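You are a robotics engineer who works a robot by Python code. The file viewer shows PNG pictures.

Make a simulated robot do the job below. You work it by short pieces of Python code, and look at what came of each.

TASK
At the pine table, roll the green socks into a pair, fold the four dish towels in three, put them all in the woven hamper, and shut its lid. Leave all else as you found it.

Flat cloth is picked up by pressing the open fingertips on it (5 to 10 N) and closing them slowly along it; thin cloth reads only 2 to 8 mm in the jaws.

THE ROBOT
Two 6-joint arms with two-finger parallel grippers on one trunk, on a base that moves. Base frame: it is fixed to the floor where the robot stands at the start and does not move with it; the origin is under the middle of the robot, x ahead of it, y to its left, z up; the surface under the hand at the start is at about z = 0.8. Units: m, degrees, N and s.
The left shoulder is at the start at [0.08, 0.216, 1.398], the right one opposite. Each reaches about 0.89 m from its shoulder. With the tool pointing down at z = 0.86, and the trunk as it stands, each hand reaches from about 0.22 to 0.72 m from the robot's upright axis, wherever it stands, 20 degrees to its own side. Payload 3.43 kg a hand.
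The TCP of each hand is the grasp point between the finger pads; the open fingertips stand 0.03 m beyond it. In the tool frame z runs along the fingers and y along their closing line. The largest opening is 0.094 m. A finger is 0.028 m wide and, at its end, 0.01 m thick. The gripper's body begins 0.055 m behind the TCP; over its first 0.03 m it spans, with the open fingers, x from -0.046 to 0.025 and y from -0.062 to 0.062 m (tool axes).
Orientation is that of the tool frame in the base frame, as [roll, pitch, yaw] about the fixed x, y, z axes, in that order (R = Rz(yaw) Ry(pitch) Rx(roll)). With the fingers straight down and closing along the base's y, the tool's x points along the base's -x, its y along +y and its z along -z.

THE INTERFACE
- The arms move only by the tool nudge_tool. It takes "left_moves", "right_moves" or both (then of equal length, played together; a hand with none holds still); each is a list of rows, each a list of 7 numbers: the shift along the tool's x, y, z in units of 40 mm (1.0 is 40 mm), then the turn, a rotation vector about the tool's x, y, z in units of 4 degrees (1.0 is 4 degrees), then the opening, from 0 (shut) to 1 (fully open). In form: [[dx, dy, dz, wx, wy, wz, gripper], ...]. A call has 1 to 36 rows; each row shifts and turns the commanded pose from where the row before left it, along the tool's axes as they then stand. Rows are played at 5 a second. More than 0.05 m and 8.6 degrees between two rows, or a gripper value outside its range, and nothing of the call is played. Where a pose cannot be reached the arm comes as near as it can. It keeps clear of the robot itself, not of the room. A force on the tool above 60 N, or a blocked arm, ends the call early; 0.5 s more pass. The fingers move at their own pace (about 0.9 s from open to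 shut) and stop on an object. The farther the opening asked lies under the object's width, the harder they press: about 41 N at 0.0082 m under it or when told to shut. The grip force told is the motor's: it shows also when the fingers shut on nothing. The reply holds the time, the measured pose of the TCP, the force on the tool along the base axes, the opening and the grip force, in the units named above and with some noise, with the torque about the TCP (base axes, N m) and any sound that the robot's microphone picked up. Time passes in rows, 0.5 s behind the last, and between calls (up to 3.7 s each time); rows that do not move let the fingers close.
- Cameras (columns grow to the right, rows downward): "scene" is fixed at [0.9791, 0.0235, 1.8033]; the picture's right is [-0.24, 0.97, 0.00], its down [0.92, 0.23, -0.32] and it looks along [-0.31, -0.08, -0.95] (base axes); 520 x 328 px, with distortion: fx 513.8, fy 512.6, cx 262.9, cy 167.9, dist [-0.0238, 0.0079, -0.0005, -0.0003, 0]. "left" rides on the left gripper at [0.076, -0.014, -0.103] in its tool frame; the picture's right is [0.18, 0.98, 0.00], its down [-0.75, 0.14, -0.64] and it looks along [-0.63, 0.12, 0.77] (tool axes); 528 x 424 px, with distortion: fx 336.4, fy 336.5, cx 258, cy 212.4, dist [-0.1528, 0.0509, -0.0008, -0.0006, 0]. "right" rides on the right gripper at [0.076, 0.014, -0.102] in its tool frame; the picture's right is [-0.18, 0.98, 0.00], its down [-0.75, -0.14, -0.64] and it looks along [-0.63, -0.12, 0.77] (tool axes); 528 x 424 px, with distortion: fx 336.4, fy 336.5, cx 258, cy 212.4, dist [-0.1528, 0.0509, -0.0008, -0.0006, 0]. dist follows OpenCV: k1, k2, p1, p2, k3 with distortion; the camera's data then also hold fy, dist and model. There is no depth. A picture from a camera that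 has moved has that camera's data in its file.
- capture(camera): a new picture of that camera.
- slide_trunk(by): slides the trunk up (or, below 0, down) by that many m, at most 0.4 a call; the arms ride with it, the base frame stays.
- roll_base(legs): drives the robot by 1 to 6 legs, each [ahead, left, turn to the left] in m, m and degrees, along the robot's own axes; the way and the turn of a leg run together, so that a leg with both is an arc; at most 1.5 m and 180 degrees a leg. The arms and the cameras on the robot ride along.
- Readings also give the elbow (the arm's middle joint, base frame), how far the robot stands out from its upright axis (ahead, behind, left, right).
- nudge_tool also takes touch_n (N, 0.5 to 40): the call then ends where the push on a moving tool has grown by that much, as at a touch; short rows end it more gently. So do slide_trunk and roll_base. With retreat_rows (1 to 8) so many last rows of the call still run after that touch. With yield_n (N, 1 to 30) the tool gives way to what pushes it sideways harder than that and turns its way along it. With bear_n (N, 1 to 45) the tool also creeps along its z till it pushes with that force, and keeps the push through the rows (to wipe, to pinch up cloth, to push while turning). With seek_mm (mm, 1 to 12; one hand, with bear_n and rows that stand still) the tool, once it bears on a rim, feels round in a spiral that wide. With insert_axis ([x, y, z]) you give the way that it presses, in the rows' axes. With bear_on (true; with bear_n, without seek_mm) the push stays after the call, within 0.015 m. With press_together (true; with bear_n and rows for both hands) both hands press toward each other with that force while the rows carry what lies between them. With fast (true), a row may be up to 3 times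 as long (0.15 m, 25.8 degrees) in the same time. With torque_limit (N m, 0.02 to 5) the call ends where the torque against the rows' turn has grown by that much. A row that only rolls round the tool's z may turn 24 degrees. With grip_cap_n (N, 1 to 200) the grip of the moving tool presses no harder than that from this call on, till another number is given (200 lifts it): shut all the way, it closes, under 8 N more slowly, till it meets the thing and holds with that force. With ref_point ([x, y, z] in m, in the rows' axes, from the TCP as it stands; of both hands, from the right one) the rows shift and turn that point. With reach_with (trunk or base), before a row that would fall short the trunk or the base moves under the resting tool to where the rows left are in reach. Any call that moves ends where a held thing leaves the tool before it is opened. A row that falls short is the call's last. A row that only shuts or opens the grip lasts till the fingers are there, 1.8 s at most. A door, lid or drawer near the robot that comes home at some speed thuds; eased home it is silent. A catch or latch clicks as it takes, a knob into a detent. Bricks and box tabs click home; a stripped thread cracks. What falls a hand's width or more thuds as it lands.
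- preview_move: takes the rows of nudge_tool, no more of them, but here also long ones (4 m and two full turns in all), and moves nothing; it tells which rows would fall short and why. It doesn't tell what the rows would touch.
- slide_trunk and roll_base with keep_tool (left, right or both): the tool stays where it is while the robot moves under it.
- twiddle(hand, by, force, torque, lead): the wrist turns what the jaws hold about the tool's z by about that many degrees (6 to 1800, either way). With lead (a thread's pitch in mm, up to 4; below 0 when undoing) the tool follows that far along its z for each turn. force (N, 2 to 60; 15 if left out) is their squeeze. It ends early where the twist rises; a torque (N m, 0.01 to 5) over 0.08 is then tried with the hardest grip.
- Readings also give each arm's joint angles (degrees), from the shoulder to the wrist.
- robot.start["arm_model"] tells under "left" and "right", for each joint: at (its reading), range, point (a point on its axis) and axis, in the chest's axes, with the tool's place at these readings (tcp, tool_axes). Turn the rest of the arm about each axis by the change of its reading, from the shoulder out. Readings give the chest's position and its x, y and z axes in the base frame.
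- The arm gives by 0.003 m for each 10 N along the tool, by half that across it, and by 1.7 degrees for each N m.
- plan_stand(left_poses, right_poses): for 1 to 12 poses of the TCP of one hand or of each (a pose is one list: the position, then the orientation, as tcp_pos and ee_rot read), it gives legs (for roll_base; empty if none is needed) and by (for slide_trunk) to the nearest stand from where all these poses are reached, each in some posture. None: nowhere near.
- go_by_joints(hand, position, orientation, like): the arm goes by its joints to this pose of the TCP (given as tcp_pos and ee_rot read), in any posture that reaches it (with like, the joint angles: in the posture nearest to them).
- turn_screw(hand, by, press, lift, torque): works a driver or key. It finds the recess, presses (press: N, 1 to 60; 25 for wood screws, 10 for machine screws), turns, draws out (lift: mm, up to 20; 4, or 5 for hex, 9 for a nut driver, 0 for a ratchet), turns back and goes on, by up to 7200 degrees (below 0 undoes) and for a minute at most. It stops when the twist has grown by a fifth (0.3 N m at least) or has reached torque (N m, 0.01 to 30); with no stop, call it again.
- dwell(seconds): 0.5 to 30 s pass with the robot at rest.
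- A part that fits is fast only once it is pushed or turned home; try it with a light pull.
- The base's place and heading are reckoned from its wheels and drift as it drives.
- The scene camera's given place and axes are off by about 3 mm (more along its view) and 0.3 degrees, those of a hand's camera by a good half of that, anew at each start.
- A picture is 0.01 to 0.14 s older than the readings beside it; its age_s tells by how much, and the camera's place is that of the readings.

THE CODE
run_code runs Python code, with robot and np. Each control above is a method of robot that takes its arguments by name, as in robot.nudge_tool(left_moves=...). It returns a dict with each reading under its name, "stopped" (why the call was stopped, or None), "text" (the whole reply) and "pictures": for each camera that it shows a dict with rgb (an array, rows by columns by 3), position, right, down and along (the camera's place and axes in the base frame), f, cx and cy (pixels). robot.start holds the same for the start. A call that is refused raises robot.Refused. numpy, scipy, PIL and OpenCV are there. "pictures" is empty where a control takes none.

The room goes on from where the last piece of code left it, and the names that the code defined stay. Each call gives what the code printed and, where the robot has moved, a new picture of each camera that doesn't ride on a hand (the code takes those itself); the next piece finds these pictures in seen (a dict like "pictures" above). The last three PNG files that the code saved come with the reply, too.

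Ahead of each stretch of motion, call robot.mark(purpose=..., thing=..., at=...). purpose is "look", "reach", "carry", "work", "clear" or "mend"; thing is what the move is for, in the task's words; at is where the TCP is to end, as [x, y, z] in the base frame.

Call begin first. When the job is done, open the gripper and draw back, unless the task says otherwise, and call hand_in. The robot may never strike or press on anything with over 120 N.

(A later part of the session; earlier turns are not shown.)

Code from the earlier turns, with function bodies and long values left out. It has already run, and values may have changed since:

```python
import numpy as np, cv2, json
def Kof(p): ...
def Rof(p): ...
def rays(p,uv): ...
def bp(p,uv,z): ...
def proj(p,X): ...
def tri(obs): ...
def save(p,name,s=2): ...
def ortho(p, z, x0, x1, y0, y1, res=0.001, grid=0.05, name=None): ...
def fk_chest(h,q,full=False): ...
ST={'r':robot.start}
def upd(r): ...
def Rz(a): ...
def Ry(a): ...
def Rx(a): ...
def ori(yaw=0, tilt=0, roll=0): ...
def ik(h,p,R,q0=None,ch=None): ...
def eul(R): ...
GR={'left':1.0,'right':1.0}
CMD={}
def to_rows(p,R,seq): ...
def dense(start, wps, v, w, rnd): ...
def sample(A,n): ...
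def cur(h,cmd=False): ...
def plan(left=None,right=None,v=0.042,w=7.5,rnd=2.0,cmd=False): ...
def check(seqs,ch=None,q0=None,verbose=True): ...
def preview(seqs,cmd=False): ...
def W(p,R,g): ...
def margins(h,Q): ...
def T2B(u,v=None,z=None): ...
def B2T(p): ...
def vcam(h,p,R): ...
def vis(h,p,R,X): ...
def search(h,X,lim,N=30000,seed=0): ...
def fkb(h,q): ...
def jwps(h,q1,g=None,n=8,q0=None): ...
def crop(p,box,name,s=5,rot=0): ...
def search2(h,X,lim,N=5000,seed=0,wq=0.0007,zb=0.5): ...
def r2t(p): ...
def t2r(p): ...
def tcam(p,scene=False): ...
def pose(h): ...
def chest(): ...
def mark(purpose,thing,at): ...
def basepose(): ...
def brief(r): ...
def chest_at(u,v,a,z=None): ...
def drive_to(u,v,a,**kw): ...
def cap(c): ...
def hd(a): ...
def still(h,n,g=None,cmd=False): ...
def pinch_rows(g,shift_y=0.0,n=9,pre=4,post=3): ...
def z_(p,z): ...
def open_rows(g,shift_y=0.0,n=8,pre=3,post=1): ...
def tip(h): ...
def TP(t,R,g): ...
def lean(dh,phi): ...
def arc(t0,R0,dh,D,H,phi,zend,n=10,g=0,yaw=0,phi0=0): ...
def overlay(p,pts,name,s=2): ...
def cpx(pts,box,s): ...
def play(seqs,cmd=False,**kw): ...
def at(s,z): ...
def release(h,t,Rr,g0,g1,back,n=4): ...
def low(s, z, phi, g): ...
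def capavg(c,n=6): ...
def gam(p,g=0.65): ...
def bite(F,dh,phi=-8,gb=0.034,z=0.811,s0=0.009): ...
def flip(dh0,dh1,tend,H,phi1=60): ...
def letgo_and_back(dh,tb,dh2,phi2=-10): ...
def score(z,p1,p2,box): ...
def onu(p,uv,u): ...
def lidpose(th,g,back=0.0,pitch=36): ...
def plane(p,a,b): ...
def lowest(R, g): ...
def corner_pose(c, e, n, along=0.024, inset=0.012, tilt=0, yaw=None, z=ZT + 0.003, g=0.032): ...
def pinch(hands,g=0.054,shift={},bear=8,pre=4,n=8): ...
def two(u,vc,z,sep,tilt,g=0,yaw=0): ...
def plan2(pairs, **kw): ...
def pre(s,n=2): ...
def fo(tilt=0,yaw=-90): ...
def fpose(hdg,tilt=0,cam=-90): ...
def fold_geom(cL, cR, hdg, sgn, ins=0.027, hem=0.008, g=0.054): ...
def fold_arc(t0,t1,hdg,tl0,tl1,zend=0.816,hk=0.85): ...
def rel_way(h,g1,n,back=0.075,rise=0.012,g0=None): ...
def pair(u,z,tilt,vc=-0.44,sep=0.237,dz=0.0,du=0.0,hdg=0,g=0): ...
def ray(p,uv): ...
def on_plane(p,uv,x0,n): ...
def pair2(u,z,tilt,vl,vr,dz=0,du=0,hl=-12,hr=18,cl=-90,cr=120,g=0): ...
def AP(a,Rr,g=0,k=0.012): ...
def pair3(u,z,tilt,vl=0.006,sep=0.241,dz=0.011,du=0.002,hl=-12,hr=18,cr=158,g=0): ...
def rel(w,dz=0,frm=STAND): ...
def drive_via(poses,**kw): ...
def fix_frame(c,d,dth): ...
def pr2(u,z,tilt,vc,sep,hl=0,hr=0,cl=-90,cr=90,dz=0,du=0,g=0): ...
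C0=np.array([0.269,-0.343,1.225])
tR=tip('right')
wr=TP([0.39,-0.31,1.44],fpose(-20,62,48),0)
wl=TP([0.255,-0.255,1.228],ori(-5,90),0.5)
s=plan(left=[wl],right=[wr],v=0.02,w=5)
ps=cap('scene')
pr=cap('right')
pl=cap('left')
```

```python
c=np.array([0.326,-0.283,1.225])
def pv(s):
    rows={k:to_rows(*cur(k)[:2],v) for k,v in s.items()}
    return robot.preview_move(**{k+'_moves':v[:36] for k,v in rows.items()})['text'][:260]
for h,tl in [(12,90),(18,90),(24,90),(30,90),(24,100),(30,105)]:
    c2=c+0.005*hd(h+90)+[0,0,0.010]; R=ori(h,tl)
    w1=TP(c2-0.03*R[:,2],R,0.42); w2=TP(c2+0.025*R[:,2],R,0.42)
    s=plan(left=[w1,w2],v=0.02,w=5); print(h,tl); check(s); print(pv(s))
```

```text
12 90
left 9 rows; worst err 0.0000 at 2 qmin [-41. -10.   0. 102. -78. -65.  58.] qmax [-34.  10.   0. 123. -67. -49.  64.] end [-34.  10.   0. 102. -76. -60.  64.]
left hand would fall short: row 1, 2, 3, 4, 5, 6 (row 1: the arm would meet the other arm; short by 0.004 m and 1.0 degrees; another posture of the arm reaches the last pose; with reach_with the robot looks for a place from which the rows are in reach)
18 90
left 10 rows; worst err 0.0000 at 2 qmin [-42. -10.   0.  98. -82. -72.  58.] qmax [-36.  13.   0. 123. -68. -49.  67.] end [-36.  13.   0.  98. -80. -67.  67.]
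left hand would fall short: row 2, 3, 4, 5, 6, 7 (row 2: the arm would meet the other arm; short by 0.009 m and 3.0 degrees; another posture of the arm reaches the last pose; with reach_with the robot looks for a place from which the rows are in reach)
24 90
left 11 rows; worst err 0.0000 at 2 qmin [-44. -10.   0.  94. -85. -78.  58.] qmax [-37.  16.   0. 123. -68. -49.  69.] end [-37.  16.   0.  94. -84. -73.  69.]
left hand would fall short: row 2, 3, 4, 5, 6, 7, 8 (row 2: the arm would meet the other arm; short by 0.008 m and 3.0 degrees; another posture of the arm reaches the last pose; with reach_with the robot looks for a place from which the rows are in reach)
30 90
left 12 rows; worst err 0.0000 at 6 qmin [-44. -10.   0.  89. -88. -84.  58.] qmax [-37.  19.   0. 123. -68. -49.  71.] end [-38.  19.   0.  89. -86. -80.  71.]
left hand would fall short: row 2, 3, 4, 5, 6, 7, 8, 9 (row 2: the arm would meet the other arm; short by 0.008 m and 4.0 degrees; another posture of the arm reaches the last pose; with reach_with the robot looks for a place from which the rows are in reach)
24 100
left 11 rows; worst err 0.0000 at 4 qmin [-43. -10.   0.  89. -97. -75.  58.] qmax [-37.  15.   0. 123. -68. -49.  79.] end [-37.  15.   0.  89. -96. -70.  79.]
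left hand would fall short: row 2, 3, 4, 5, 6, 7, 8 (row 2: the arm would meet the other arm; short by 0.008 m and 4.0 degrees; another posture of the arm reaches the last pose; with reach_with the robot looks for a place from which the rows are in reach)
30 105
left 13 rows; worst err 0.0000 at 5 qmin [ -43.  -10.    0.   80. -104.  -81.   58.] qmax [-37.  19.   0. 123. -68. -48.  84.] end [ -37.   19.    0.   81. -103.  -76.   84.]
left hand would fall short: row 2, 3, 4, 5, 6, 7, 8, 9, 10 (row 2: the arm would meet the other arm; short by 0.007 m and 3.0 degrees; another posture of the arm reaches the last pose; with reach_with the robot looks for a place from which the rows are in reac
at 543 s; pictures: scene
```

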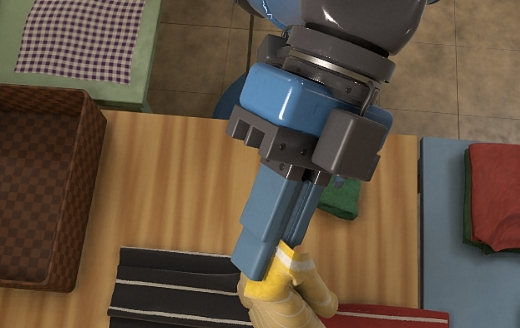

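```python
pR,RR=pose('right'); tR=tip('right')
print(ST['r'].get('right_elbow'),ST['r'].get('left_elbow'))
for d in ([0,0.05,0],[0.04,0.04,0],[0.05,0,0],[0.05,0.08,0],[0.04,0.04,-0.04],[0.08,0.04,0]):
  for h in (18,28):
    d=np.array(d); c2=c+d+0.005*hd(h+90)+[0,0,0.010]; R=ori(h,90)
    w1=TP(c2-0.045*R[:,2],R,0.42); w2=TP(c2+0.025*R[:,2],R,0.42); wr=TP(tR+d,RR,0)
    s=plan2([(w1,wr),(w2,wr)],v=0.02,w=5); o=check(s,verbose=False)
    print(d,h,o['left'][0][:,0].min().round(),o['right'][0][:,0].min().round(),pv(s)[:110])
```

```text
[0.572, -0.091, 1.295] [0.319, 0.188, 1.135]
[0.   0.05 0.  ] 18 -40.0 -42.0 every row is in reach
[0.   0.05 0.  ] 28 -42.0 -42.0 every row is in reach
[0.04 0.04 0.  ] 18 -37.0 -39.0 left hand would fall short: row 1, 2, 3, 4, 5 (row 1: the arm would meet the other arm; short by 0.005 m and 2
[0.04 0.04 0.  ] 28 -39.0 -39.0 left hand would fall short: row 1, 2, 3, 4, 5, 6, 7 (row 1: the arm would meet the other arm; short by 0.004 m
[0.05 0.   0.  ] 18 -39.0 -37.0 left hand would fall short: row 1, 2, 3, 4, 5 (row 1: the arm would meet the other arm; short by 0.006 m and 1
[0.05 0.   0.  ] 28 -41.0 -37.0 left hand would fall short: row 1, 2, 3, 4, 5, 6, 7 (row 1: the arm would meet the other arm; short by 0.004 m
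[0.05 0.08 0.  ] 18 -36.0 -42.0 right hand would fall short: row 2 (row 2: the arm would meet the other arm; short by 0.01 m and 0.0 degrees; 
[0.05 0.08 0.  ] 28 -37.0 -42.0 every row is in reach
[ 0.04  0.04 -0.04] 18 -37.0 -39.0 right hand would fall short: row 2 (row 2: the arm would meet the other arm; short by 0.007 m and 0.0 degrees;
[ 0.04  0.04 -0.04] 28 -39.0 -39.0 every row is in reach
[0.08 0.04 0.  ] 18 -36.0 -37.0 left hand would fall short: row 1, 2, 3 (row 1: the arm would meet the other arm; short by 0.005 m and 1.0 deg
[0.08 0.04 0.  ] 28 -37.0 -37.0 left hand would fall short: row 1, 2, 3, 4 (row 1: the arm would meet the other arm; short by 0.005 m and 1.0
at 543 s; pictures: scene
```

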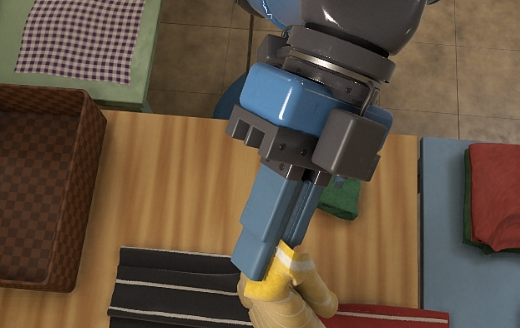

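```python
d=np.array([0,0.055,-0.015]); h=27; R=ori(h,90); c2=c+d+0.005*hd(h+90)+[0,0,0.010]
w1=TP(c2-0.045*R[:,2],R,0.45); w2=TP(c2+0.025*R[:,2],R,0.45); wr=TP(tR+d,RR,0)
print(pv(plan2([(w1,wr),(w2,wr)],v=0.02,w=5)))
s=plan2([(w1,wr)],v=0.012,w=5)
pl0=pl
mark('reach','yellow dish towel: left corner',w1[0])
r=play(s)
r=upd(robot.dwell(seconds=1.5))
ps=cap('scene'); pl=cap('left')
save(ps,'s.png',2); save(pl,'l.png',2); print(proj(pl,[c+d]))
```

```text
every row is in reach
t 543.6 stopped: stopped in row 2 (left hand): the arm was blocked (arm near the other arm); the commanded pose is now the measured one
  left [ 0.2256 -0.2515  1.228 ] z [ 1.   -0.09  0.  ] y [0.09 1.   0.  ] F [ 1.7 -3.2 -1.1] gap 0.0467 gf 0.1 q [-36, -10, 0, 124, -66, -47, 57]
  right [ 0.365  -0.3007  1.4543] z [ 0.83 -0.3  -0.47] y [-0.1   0.75 -0.66] F [ 0.3  0.4 -1.7] gap 0.0058 gf 40.7 q [-37, 50, 0, 100, -39, -96, -27]
  base [ -0.285  -0.227 -11.3  ] chest z 1.4983
  | left hand out of reach, approached as far as the arm can: row 2 (row 2: the arm would meet the other arm; short by 0.005 m and 4.0 degrees) | right hand out of reach, approached as far as the arm can: row 2 (row 2: the arm would meet the other arm; short by 0.006 m and 0.0 degrees) | stops so far: 1 | stopped in row 2 (left hand): the arm was blocked (arm near the other arm); the commanded pose is now the measured one
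Traceback (most recent call last):
  File "code190", line 7, in <module>
    r=play(s)
  File "code38", line 7, in play
    return _play(seqs,cmd=cmd,**kw)
  File "code6", line 22, in play
    if r['short']: raise RuntimeError('fell short')
                   ^^^^^^^^^^^^^^^^^^^^^^^^^^^^^^^^
RuntimeError: fell short
at 544 s; pictures: scene
```

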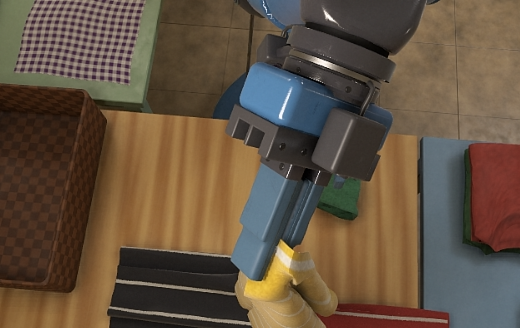

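```python
def links(h,q):
    p,R,P=fk_chest(h,q,True); return [(P[1],P[3]),(P[3],P[5]),(P[5],p-0.05*R[:,2])]
def sd(a,b):
    s=np.linspace(0,1,25)[:,None]; A=a[0]+s*(a[1]-a[0]); B=b[0]+s*(b[1]-b[0]); D=np.linalg.norm(A[:,None]-B[None],axis=2)
    i,j=np.unravel_index(D.argmin(),D.shape); return D[i,j],i/24,j/24
def armdist(ql,qr):
    L=links('left',ql); Rr=links('right',qr)
    return min((*sd(a,b),i,j) for i,a in enumerate(L) for j,b in enumerate(Rr))
def adist(s,**kw):
    o=check(s,verbose=False,**kw); n=len(next(iter(s.values())))
    Q={h:(o[h][0] if h in o else np.repeat([ST['r'][h+'_joint angles']],n,0)) for h in ('left','right')}
    return [round(float(armdist(a,b)[0]),3) for a,b in zip(Q['left'],Q['right'])]
print(np.round(armdist(ST['r']['left_joint angles'],ST['r']['right_joint angles']),3))
for h in ('left','right'): print(h,np.round(fk_chest(h,ST['r'][h+'_joint angles'],True)[2][[1,3,5]],3))
for H,tl,T,h in [(-20,62,[0.39,-0.31,1.44],27),(-20,62,[0.39,-0.255,1.425],27),(-20,62,[0.42,-0.31,1.36],27),(-20,62,[0.45,-0.31,1.40],27),(-20,62,[0.47,-0.31,1.38],27),(-20,50,[0.44,-0.31,1.38],27),(-20,50,[0.47,-0.36,1.38],27),(-35,50,[0.47,-0.36,1.38],12),(-45,50,[0.47,-0.36,1.38],2),(-10,50,[0.47,-0.31,1.38],37)]:
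    cc=np.array(T)+Rz(H+20)@(c-tR); R=ori(h,90); c2=cc+0.005*hd(h+90)+[0,0,0.010]
    wr=TP(T,fpose(H,tl,48),0); qr,er=ik('right',wr[0],wr[1]); out=[]
    for a in (-0.045,0.025):
        w1=TP(c2+a*R[:,2],R,0.45); ql,el=ik('left',w1[0],w1[1]); out.append((round(el,3),np.round(armdist(ql,qr),3)))
    print(H,tl,T,h,round(er,3),out)
```

```text
[0.11  0.042 0.    2.    1.   ]
left [[ 0.08   0.216  0.   ]
 [ 0.056  0.233 -0.363]
 [ 0.303  0.053 -0.27 ]]
right [[ 0.08  -0.216  0.   ]
 [ 0.321 -0.034 -0.203]
 [ 0.474  0.08   0.053]]
-20 62 [0.39, -0.31, 1.44] 27 0.0 [(np.float64(0.0), array([0.081, 0.75 , 0.   , 1.   , 1.   ])), (np.float64(0.0), array([0.098, 0.708, 0.   , 1.   , 1.   ]))]
-20 62 [0.39, -0.255, 1.425] 27 0.0 [(np.float64(0.0), array([0.098, 0.792, 0.   , 1.   , 1.   ])), (np.float64(0.0), array([0.122, 0.708, 1.   , 1.   , 0.   ]))]
-20 62 [0.42, -0.31, 1.36] 27 0.0 [(np.float64(0.0), array([0.113, 0.625, 0.   , 1.   , 1.   ])), (np.float64(0.0), array([0.137, 0.542, 0.   , 1.   , 1.   ]))]
-20 62 [0.45, -0.31, 1.4] 27 0.0 [(np.float64(0.0), array([0.12 , 0.667, 0.   , 1.   , 1.   ])), (np.float64(0.0), array([0.14 , 0.542, 0.   , 1.   , 1.   ]))]
-20 62 [0.47, -0.31, 1.38] 27 0.0 [(np.float64(0.0), array([0.135, 0.583, 0.   , 1.   , 1.   ])), (np.float64(0.0), array([0.153, 0.5  , 0.   , 1.   , 1.   ]))]
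-20 50 [0.44, -0.31, 1.38] 27 0.0 [(np.float64(0.0), array([0.15 , 0.708, 0.   , 1.   , 1.   ])), (np.float64(0.0), array([0.162, 0.583, 0.   , 1.   , 1.   ]))]
-20 50 [0.47, -0.36, 1.38] 27 0.0 [(np.float64(0.0), array([0.145, 0.542, 0.   , 1.   , 1.   ])), (np.float64(0.0), array([0.151, 0.458, 0.   , 1.   , 1.   ]))]
-35 50 [0.47, -0.36, 1.38] 12 0.0 [(np.float64(0.0), array([0.189, 0.792, 0.   , 1.   , 1.   ])), (np.float64(0.0), array([0.199, 0.625, 0.   , 1.   , 1.   ]))]
-45 50 [0.47, -0.36, 1.38] 2 0.0 [(np.float64(0.0), array([0.223, 0.917, 0.   , 1.   , 1.   ])), (np.float64(0.0), array([0.236, 0.708, 0.   , 1.   , 1.   ]))]
-10 50 [0.47, -0.31, 1.38] 37 0.0 [(np.float64(0.0), array([0.135, 0.458, 0.   , 1.   , 1.   ])), (np.float64(0.0), array([0.148, 0.417, 0.   , 1.   , 1.   ]))]
at 544 s; pictures: none, as the robot has not moved
```

```python
H=-40; T=np.array([0.45,-0.33,1.385]); cc=T+Rz(H+20)@(c-tR); h=18; R=ori(h,90); c2=cc+0.004*hd(h+90)+[0,0,0.010]
wr=TP(T,fpose(H,52,48),0); w1=TP(c2-0.06*R[:,2],R,0.5)
wlm=TP(tip('left')+[0.015,0.005,-0.03],ori(-5,90),0.5); wrm=TP((tR+T)/2+[0,0,0.01],fpose(-29,56,48),0)
s=plan2([(wlm,wrm),(w1,wr)],v=0.018,w=4.5); check(s); print(adist(s)); print(cc,pv(s))
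print(adist({'left':[TP(c2+0.025*R[:,2],R,0.5)],'right':[wr]}))
```

```text
left 10 rows; worst err 0.0000 at 8 qmin [-39. -11.   0.  87. -86. -69.  58.] qmax [-34.  14.   0. 123. -67. -44.  78.] end [-39.  14.   0.  87. -86. -69.  78.]
right 10 rows; worst err 0.0000 at 2 qmin [-37.  51.   0.  67. -45. -97. -26.] qmax [-35.  62.   0.  98. -40. -96.  -3.] end [-35.  62.   0.  67. -45. -96.  -3.]
[0.115, 0.129, 0.147, 0.154, 0.151, 0.153, 0.162, 0.173, 0.183, 0.186]
[ 0.3992 -0.2831  1.1696] every row is in reach
[0.197]
at 544 s; pictures: scene
```

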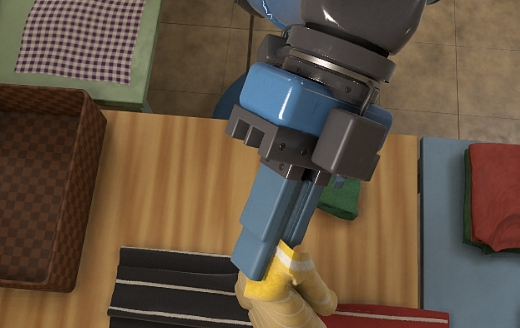

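```python
mark('reach','yellow dish towel: left corner',w1[0])
r=play(s)
r=upd(robot.dwell(seconds=1.5))
ps=cap('scene'); pl=cap('left'); pr=cap('right')
save(ps,'s.png',2); save(pl,'l.png',2); save(pr,'r.png',1); print(proj(pl,[cc]),proj(ps,[cc]))
```

```text
t 547.0 stopped: None
  left [ 0.3121 -0.3083  1.1795] z [0.95 0.31 0.  ] y [-0.31  0.95  0.  ] F [ 0.9 -3.6 -1.4] gap 0.0467 gf 0.0 q [-39, 14, 0, 87, -86, -68, 78]
  right [ 0.4319 -0.3148  1.4037] z [ 0.6  -0.51 -0.62] y [ 0.08  0.81 -0.58] F [-0.6 -0.5 -2. ] gap 0.0058 gf 41.4 q [-35, 62, 0, 67, -45, -96, -3]
  base [ -0.285  -0.227 -11.3  ] chest z 1.4983
  | stops so far: 1
[[256.0373  86.4996]] [[275.7808 309.1851]]
at 549 s; pictures: scene, s.png, l.png, r.png
```

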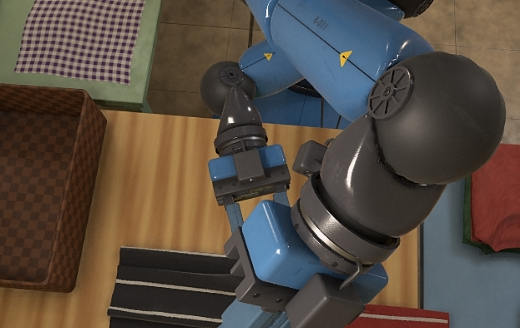

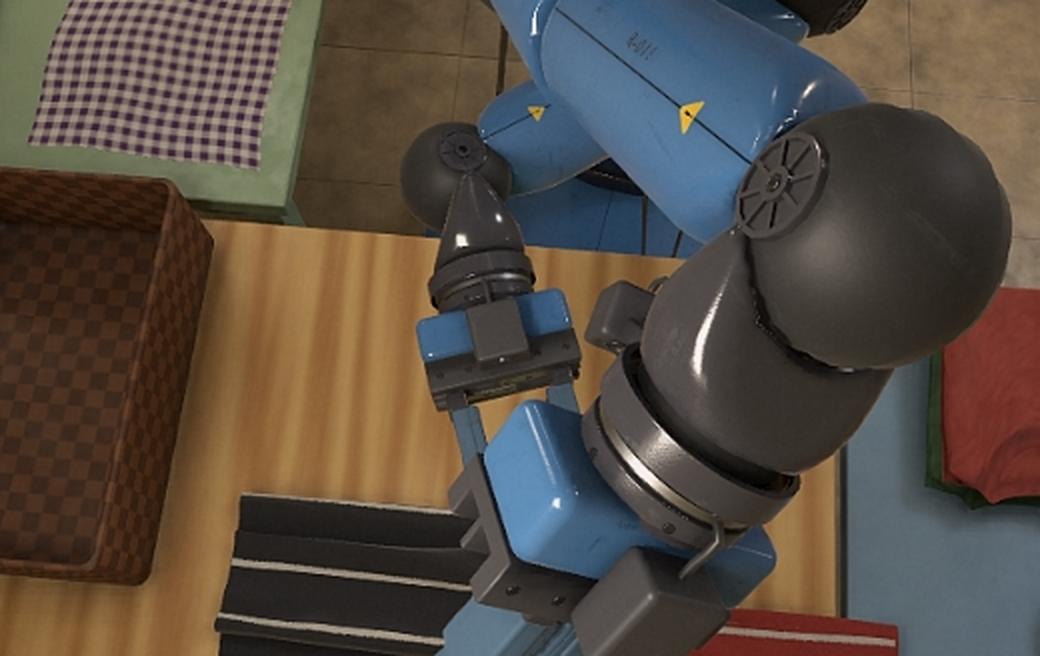

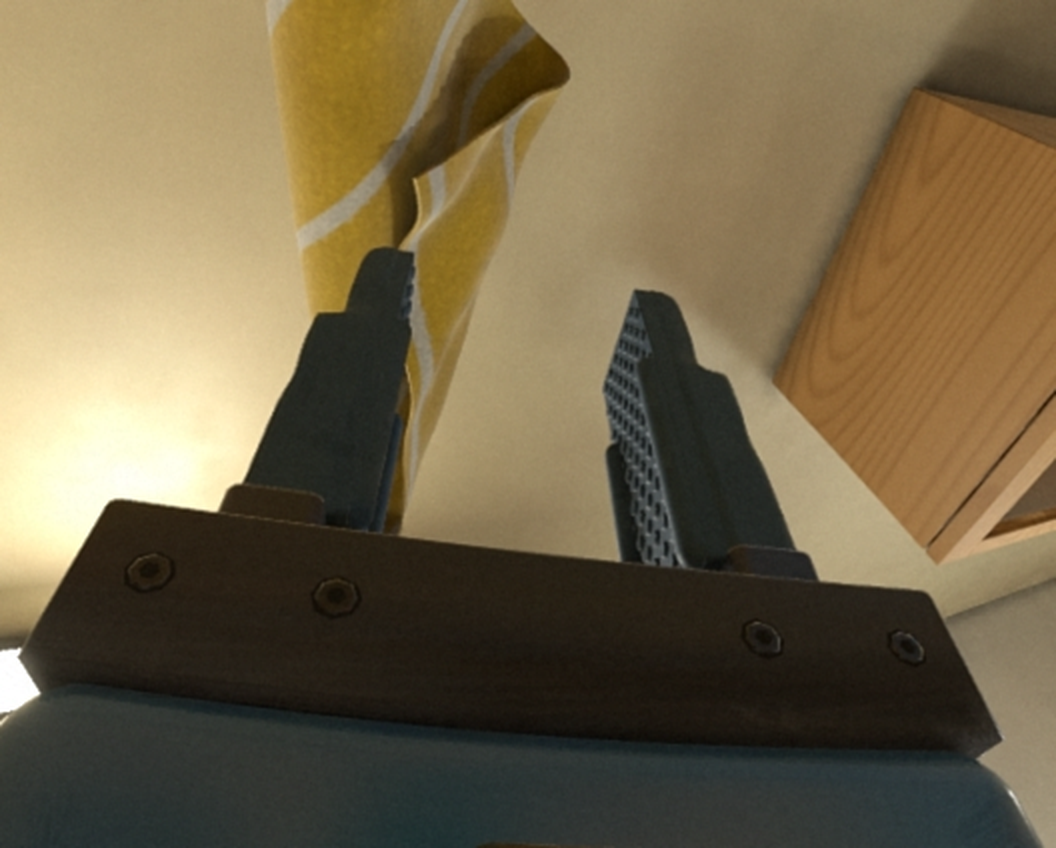

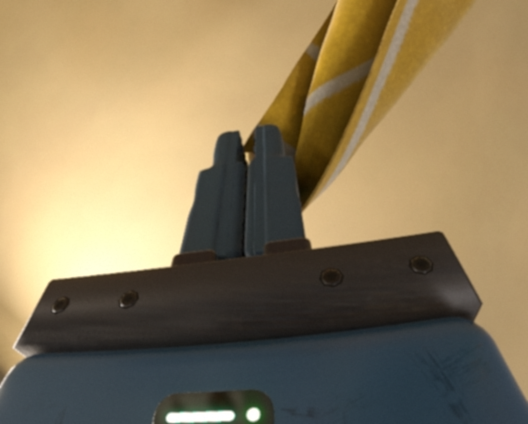

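```python
plA=cap('left'); crop(plA,(160,0,300,170),'l0.png',5)
for z in np.arange(1.155,1.185,0.005):
    X=np.ravel(bp(plA,(207,90),z)); Y=np.ravel(bp(plA,(257,57),z)); print(round(z,3),np.round(X,3),round(np.linalg.norm(X-tip('right')),3),np.round(Y,3))
```

```text
1.155 [ 0.352 -0.322  1.155] 0.25 [ 0.408 -0.283  1.155]
1.16 [ 0.365 -0.319  1.16 ] 0.241 [ 0.426 -0.276  1.16 ]
1.165 [ 0.378 -0.317  1.165] 0.232 [ 0.444 -0.269  1.165]
1.17 [ 0.39  -0.314  1.17 ] 0.224 [ 0.462 -0.262  1.17 ]
1.175 [ 0.403 -0.311  1.175] 0.216 [ 0.481 -0.256  1.175]
1.18 [ 0.416 -0.308  1.18 ] 0.209 [ 0.499 -0.249  1.18 ]
1.185 [ 0.429 -0.305  1.185] 0.203 [ 0.517 -0.242  1.185]
at 549 s; pictures: l0.png
```

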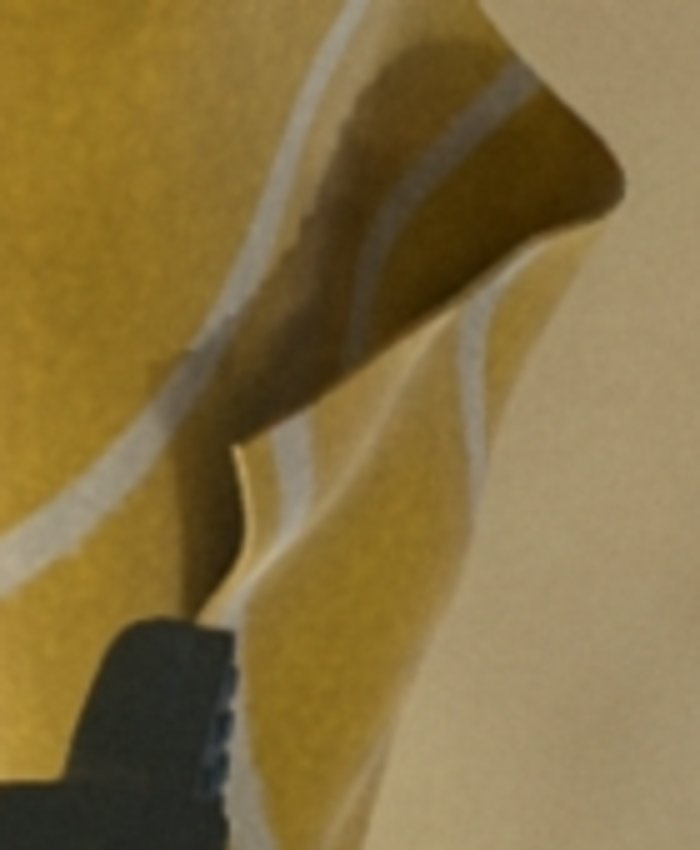

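```python
c=np.array([0.389,-0.314,1.1695]); h=32; R=ori(h,90); c2=c+0.002*hd(h+90)+[0,0,0.010]
w1=TP(c2-0.025*R[:,2],R,0.42)
s=plan(left=[w1],v=0.012,w=4,rnd=1); check(s); print(adist(s),adist({'left':[TP(c2+0.025*R[:,2],R,0.5)]}))
mark('reach','yellow dish towel: left corner',w1[0])
r=play(s)
plB=cap('left'); save(plB,'l.png',2); crop(plB,(190,30,350,200),'l0.png',5); print(proj(plB,[c]))
```

```text
left 5 rows; worst err 0.0000 at 1 qmin [-40.  16.   0.  61. -90. -84.  79.] qmax [-39.  31.   0.  84. -87. -70.  88.] end [-40.  31.   0.  61. -90. -84.  88.]
[0.186, 0.184, 0.179, 0.171, 0.166] [0.165]
t 550.4 stopped: None
  left [ 0.3411 -0.3415  1.1799] z [0.85 0.53 0.  ] y [-0.53  0.85 -0.  ] F [ 0.6 -3.4  0. ] gap 0.0403 gf 0.0 q [-40, 31, 0, 61, -90, -84, 88]
  right [ 0.4318 -0.3148  1.4037] z [ 0.6  -0.51 -0.62] y [ 0.08  0.81 -0.58] F [-0.6 -0.3 -1.6] gap 0.0058 gf 41.1 q [-35, 62, 0, 67, -45, -96, -3]
  base [ -0.285  -0.227 -11.3  ] chest z 1.4983
  | stops so far: 1
[[256.7475 110.6842]]
at 550 s; pictures: scene, l.png, l0.png
```

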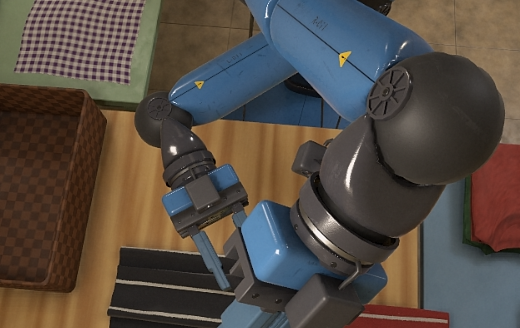

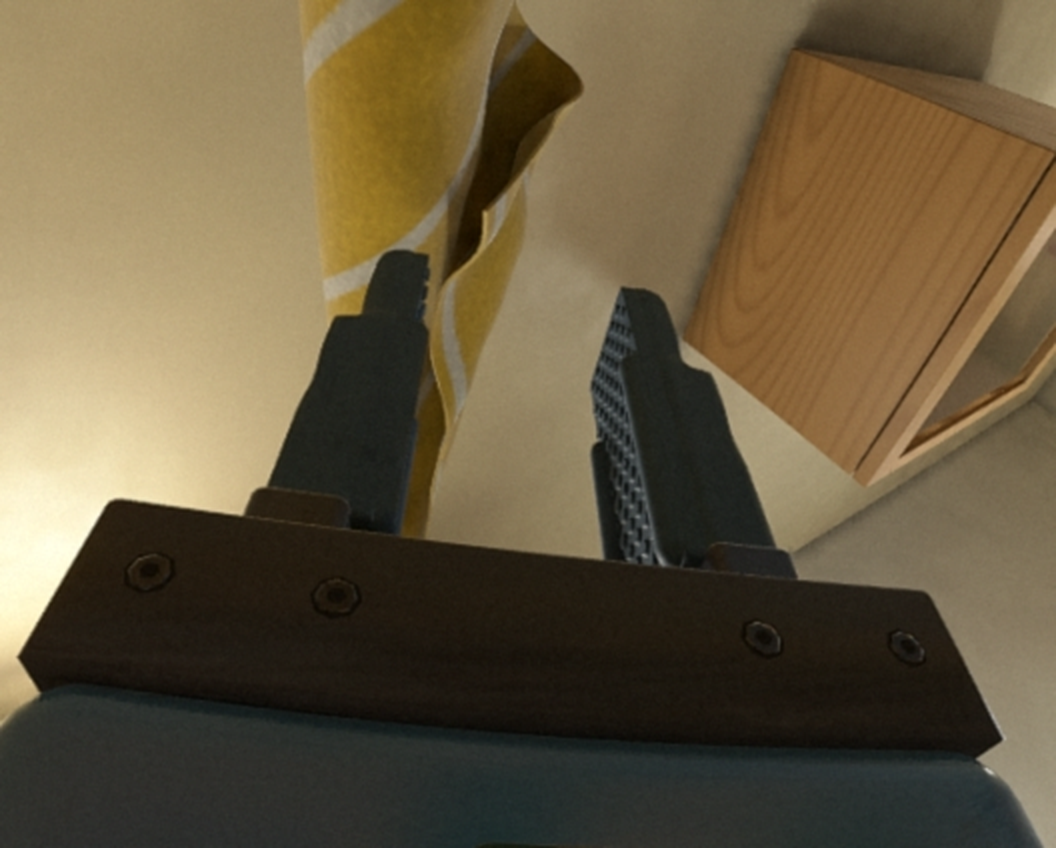

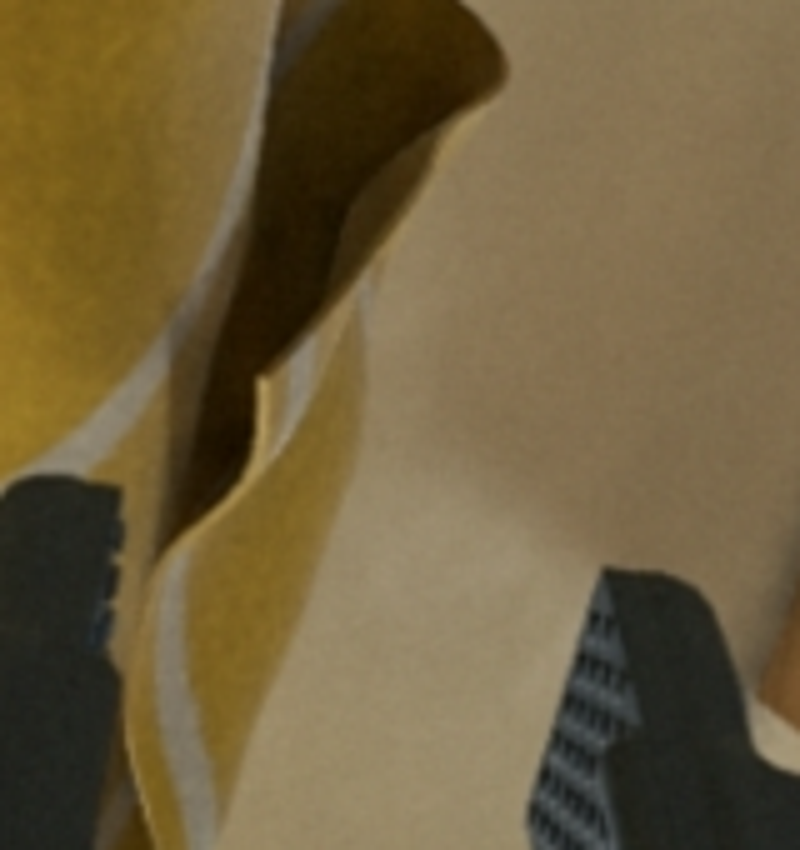

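```python
plB=cap('left'); crop(plB,(190,30,350,200),'l0.png',5)
a=tri([(plA,(206.8,89)),(plB,(242.2,105))]); print(a)
b=tri([(plA,(208.5,112)),(plB,(240,123))]); print(b)
print(tri([(plA,(199,125)),(plB,(221,142))]))
print(tri([(plA,(284,37)),(plB,(291,43))]))
print(tri([(plA,(149,122)),(plB,(163,146))]))
t=tip('left'); print('in tool',pose('left')[1].T@(a[0]-t))
```

```text
(array([ 0.4095, -0.3094,  1.1764]), [0.0003935121973216137, 0.0003935121973216621])
(array([ 0.4142, -0.3055,  1.1916]), [0.0018323313625021335, 0.0018323313625022613])
(array([ 0.4287, -0.308 ,  1.2101]), [2.6984978705056124e-05, 2.698497870525085e-05])
(array([ 0.4551, -0.2476,  1.1524]), [0.0006064745986467681, 0.0006064745986467326])
(array([ 0.4451, -0.3408,  1.217 ]), [0.000463560240371709, 0.0004635602403717274])
in tool [ 0.0036 -0.0091  0.045 ]
at 550 s; pictures: l0.png
```

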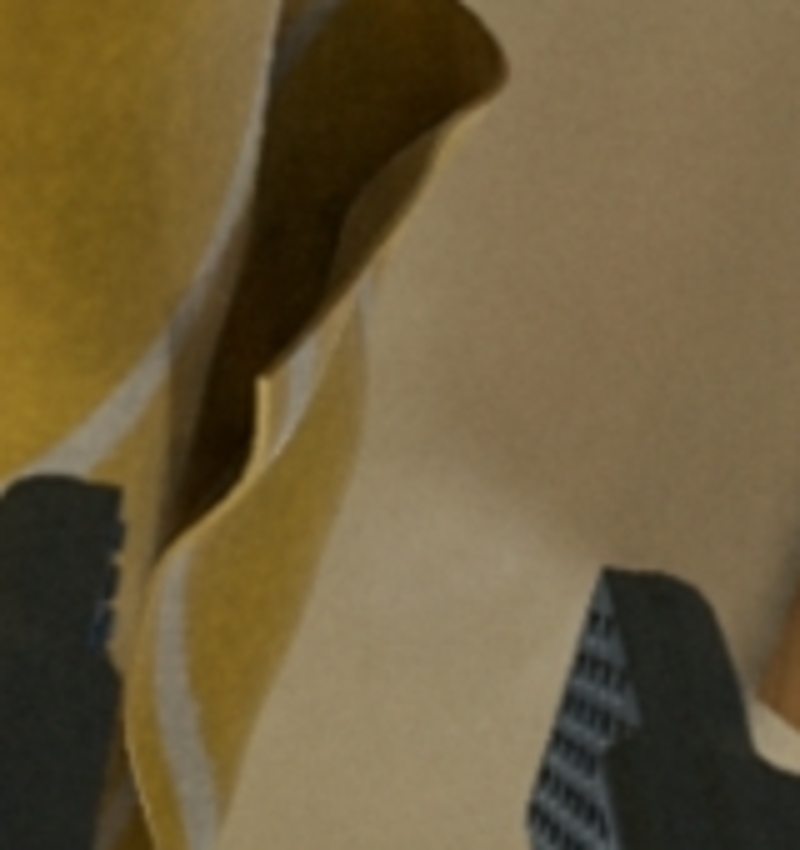

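```python
c=a[0]; h=37; R=ori(h,78); c2=c+0.003*hd(h+90)-0.010*R[:,0]
w1=TP(c2-0.012*R[:,2],R,0.3); w2=TP(c2+0.028*R[:,2],R,0.3)
s=plan(left=[w1,w2],v=0.013,w=4,rnd=1); check(s); D=adist(s); print(D)
if min(D)>0.122:
    mark('reach','yellow dish towel: left corner',w2[0])
    r=play(s)
    pl=cap('left'); save(pl,'l.png',2)
```

```text
left 8 rows; worst err 0.0000 at 2 qmin [-40.  32.   0.  57. -88. -86.  82.] qmax [-33.  38.   0.  61. -77. -82.  87.] end [-33.  38.   0.  57. -77. -82.  83.]
[0.161, 0.15, 0.14, 0.131, 0.131, 0.133, 0.135, 0.136]
t 552.7 stopped: None
  left [ 0.4073 -0.3069  1.186 ] z [ 0.78  0.59 -0.21] y [-0.6  0.8 -0. ] F [-1.2 -3.1  1.5] gap 0.029 gf 0.1 q [-33, 38, 0, 57, -77, -82, 83]
  right [ 0.4319 -0.3148  1.4034] z [ 0.6  -0.51 -0.62] y [ 0.08  0.81 -0.58] F [-0.3 -0.4 -2.2] gap 0.0058 gf 40.9 q [-35, 62, 0, 67, -45, -96, -3]
  base [ -0.285  -0.227 -11.3  ] chest z 1.4983
  | stops so far: 1
at 553 s; pictures: scene, l.png
```

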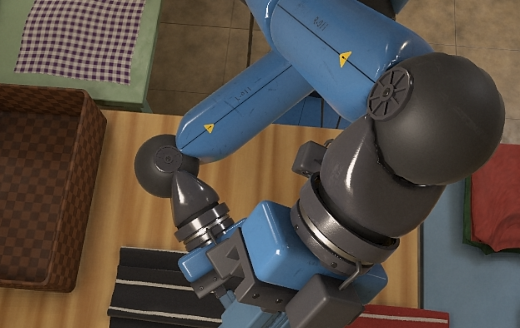

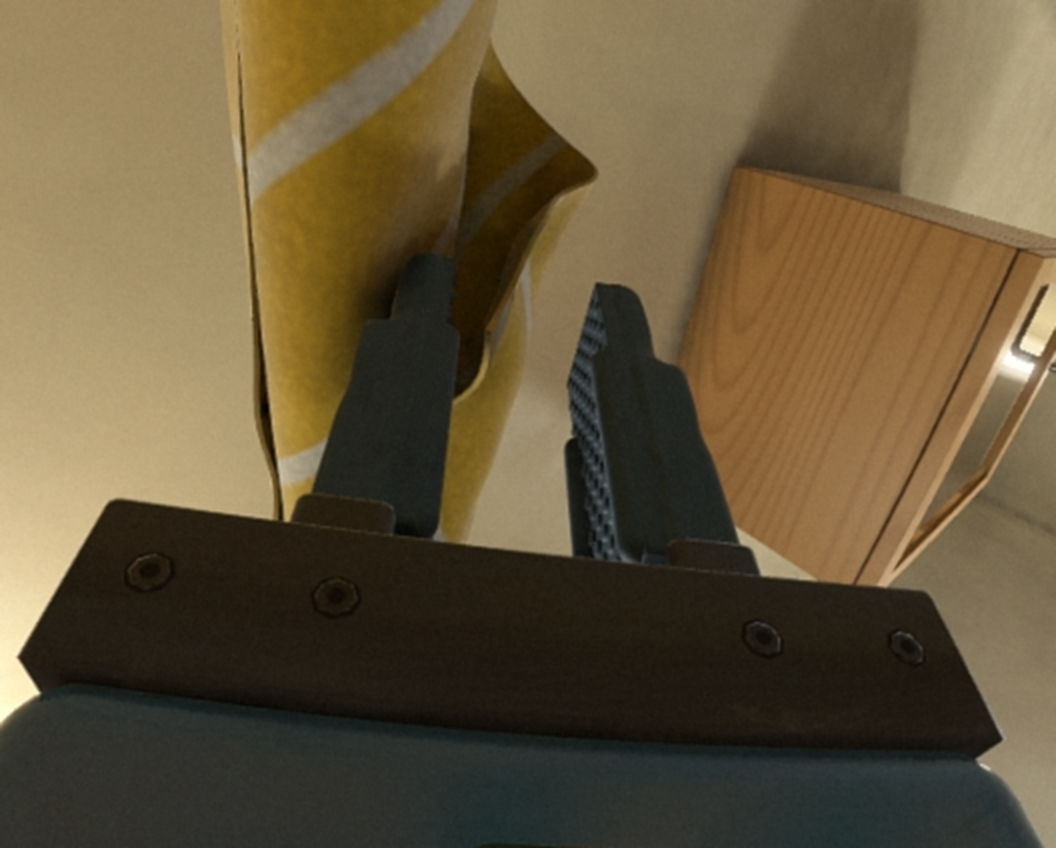

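```python
rows=[[0,-0.001/0.04,0,0,0,0,0.18],[0,-0.001/0.04,0,0,0,0,0.07]]+[[0,0,0,0,0,0,0]]*3
r=upd(robot.nudge_tool(left_moves=rows)); GR['left']=0; CMD.clear(); brief(r)
pl=cap('left'); save(pl,'l.png',2)
# plan the spread
w=pr2(0.345,1.30,52,-0.17,0.235)
for mid in [None,(TP([0.43,-0.24,1.19],fpose(15,72,-25),0),TP([0.42,-0.345,1.37],fpose(-15,52,62),0)),(TP([0.43,-0.26,1.17],fpose(20,76,-15),0),TP([0.43,-0.36,1.36],fpose(-15,52,62),0))]:
    s=plan2(([mid] if mid else [])+[w],v=0.02,w=6.5,rnd=2); check(s); print(adist(s))
    print([round(float(np.linalg.norm((a[0]+0.015*a[1][:,2])-(b[0]+0.015*b[1][:,2]))),3) for a,b in zip(s['left'],s['right'])])
```

```text
t 555.7 stopped: None
  left [ 0.4088 -0.3079  1.1863] z [ 0.78  0.59 -0.21] y [-0.6  0.8  0. ] F [-1.3 -2.8  0.5] gap 0.002 gf 40.9 q [-33, 38, 0, 57, -77, -82, 83]
  right [ 0.432  -0.3147  1.4033] z [ 0.6  -0.51 -0.62] y [ 0.08  0.81 -0.58] F [-0.3 -0.4 -2.3] gap 0.0058 gf 41.2 q [-35, 62, 0, 67, -45, -96, -3]
  base [ -0.285  -0.227 -11.3  ] chest z 1.4983
  | stops so far: 1
left 20 rows; worst err 0.0000 at 5 qmin [ -32.   12.    0.   59.  -77. -103.  -88.] qmax [  7.  37.   0. 135.  -3. -68.  80.] end [   7.   20.    0.  135.   -3. -103.  -88.]
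right 20 rows; worst err 0.0000 at 19 qmin [-35.  32.   0.  68. -45. -96. -77.] qmax [-33.  61.   0. 112. -17. -92.  -4.] end [-33.  32.   0. 112. -17. -94. -77.]
[0.136, 0.136, 0.134, 0.131, 0.127, 0.122, 0.116, 0.11, 0.105, 0.104, 0.11, 0.119, 0.132, 0.147, 0.163, 0.179, 0.197, 0.216, 0.23, 0.235]
[0.21, 0.203, 0.194, 0.185, 0.178, 0.173, 0.169, 0.166, 0.165, 0.166, 0.168, 0.172, 0.178, 0.185, 0.193, 0.202, 0.213, 0.224, 0.232, 0.235]
left 20 rows; worst err 0.0000 at 12 qmin [ -32.   13.    0.   59.  -77. -103.  -88.] qmax [  7.  37.   0. 135.  -3. -64.  81.] end [   7.   20.    0.  135.   -3. -103.  -88.]
right 20 rows; worst err 0.0000 at 19 qmin [-35.  32.   0.  69. -45. -96. -77.] qmax [-29.  61.   0. 112. -17. -94.  -5.] end [-33.  32.   0. 112. -17. -94. -77.]
[0.135, 0.135, 0.135, 0.137, 0.14, 0.145, 0.149, 0.148, 0.146, 0.147, 0.151, 0.157, 0.165, 0.175, 0.185, 0.195, 0.207, 0.22, 0.231, 0.235]
[0.212, 0.21, 0.208, 0.207, 0.207, 0.208, 0.206, 0.201, 0.195, 0.191, 0.189, 0.188, 0.19, 0.194, 0.199, 0.206, 0.214, 0.224, 0.232, 0.235]
left 22 rows; worst err 0.0000 at 19 qmin [ -33.   11.    0.   58.  -77. -103.  -88.] qmax [  7.  38.   0. 135.  -3. -63.  82.] end [   7.   20.    0.  135.   -3. -103.  -88.]
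right 22 rows; worst err 0.0000 at 2 qmin [-34.  32.   0.  68. -45. -96. -77.] qmax [-27.  61.   0. 112. -17. -93.  -5.] end [-33.  32.   0. 112. -17. -94. -77.]
[0.135, 0.133, 0.133, 0.136, 0.141, 0.148, 0.153, 0.153, 0.15, 0.147, 0.148, 0.151, 0.156, 0.164, 0.172, 0.182, 0.191, 0.2, 0.211, 0.223, 0.232, 0.235]
[0.213, 0.212, 0.211, 0.212, 0.213, 0.214, 0.212, 0.206, 0.2, 0.195, 0.191, 0.189, 0.189, 0.19, 0.192, 0.196, 0.202, 0.208, 0.216, 0.225, 0.232, 0.235]
at 556 s; pictures: scene, l.png
```

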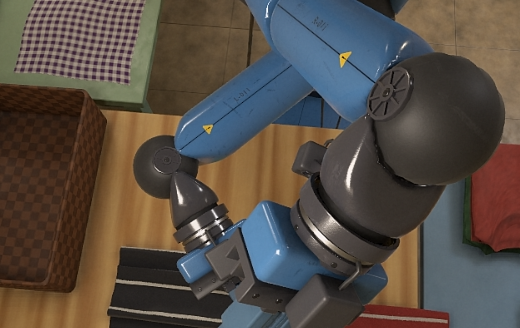

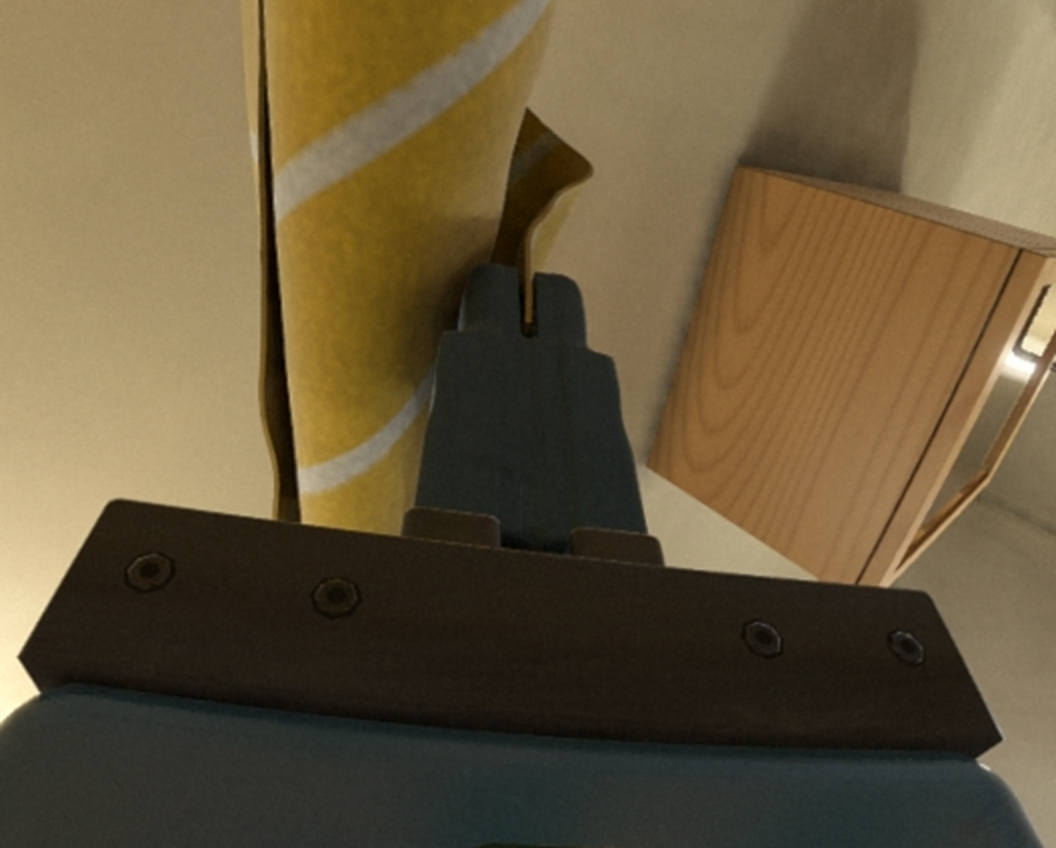

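```python
w=pr2(0.345,1.31,52,-0.175,0.232)
mid=(TP([0.43,-0.24,1.20],fpose(15,72,-25),0),TP([0.42,-0.345,1.38],fpose(-15,52,62),0))
s=plan2([mid,w],v=0.02,w=6.5,rnd=2); check(s); D=adist(s); print(min(D))
mark('work','yellow dish towel: spread by its hem',w[0][0])
r=play(s)
r=upd(robot.dwell(seconds=1.0))
ps=cap('scene'); pr=cap('right'); pl=cap('left')
save(ps,'s.png',2); save(pr,'r.png',2); save(pl,'l.png',2)
```

```text
left 20 rows; worst err 0.0000 at 10 qmin [ -32.   14.    0.   59.  -77. -105.  -88.] qmax [  6.  37.   0. 135.  -4. -65.  81.] end [   6.   22.    0.  135.   -4. -105.  -88.]
right 20 rows; worst err 0.0000 at 19 qmin [-35.  33.   0.  68. -45. -96. -78.] qmax [-29.  61.   0. 112. -17. -95.  -5.] end [-33.  33.   0. 112. -17. -95. -78.]
0.135
t 560.5 stopped: None
  left [ 0.3208 -0.0588  1.3283] z [ 0.78 -0.   -0.62] y [0.62 0.   0.78] F [-0.  -2.7 -0.6] gap 0.002 gf 41.2 q [6, 22, 0, 135, -4, -106, -88]
  right [ 0.3213 -0.2913  1.3288] z [ 0.79  0.   -0.61] y [-0.61 -0.   -0.79] F [ 0.9 -1.9 -1.3] gap 0.0058 gf 40.8 q [-33, 33, 0, 112, -17, -95, -78]
  base [ -0.285  -0.227 -11.3  ] chest z 1.4983
  | stops so far: 1
at 563 s; pictures: scene, s.png, r.png, l.png
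```

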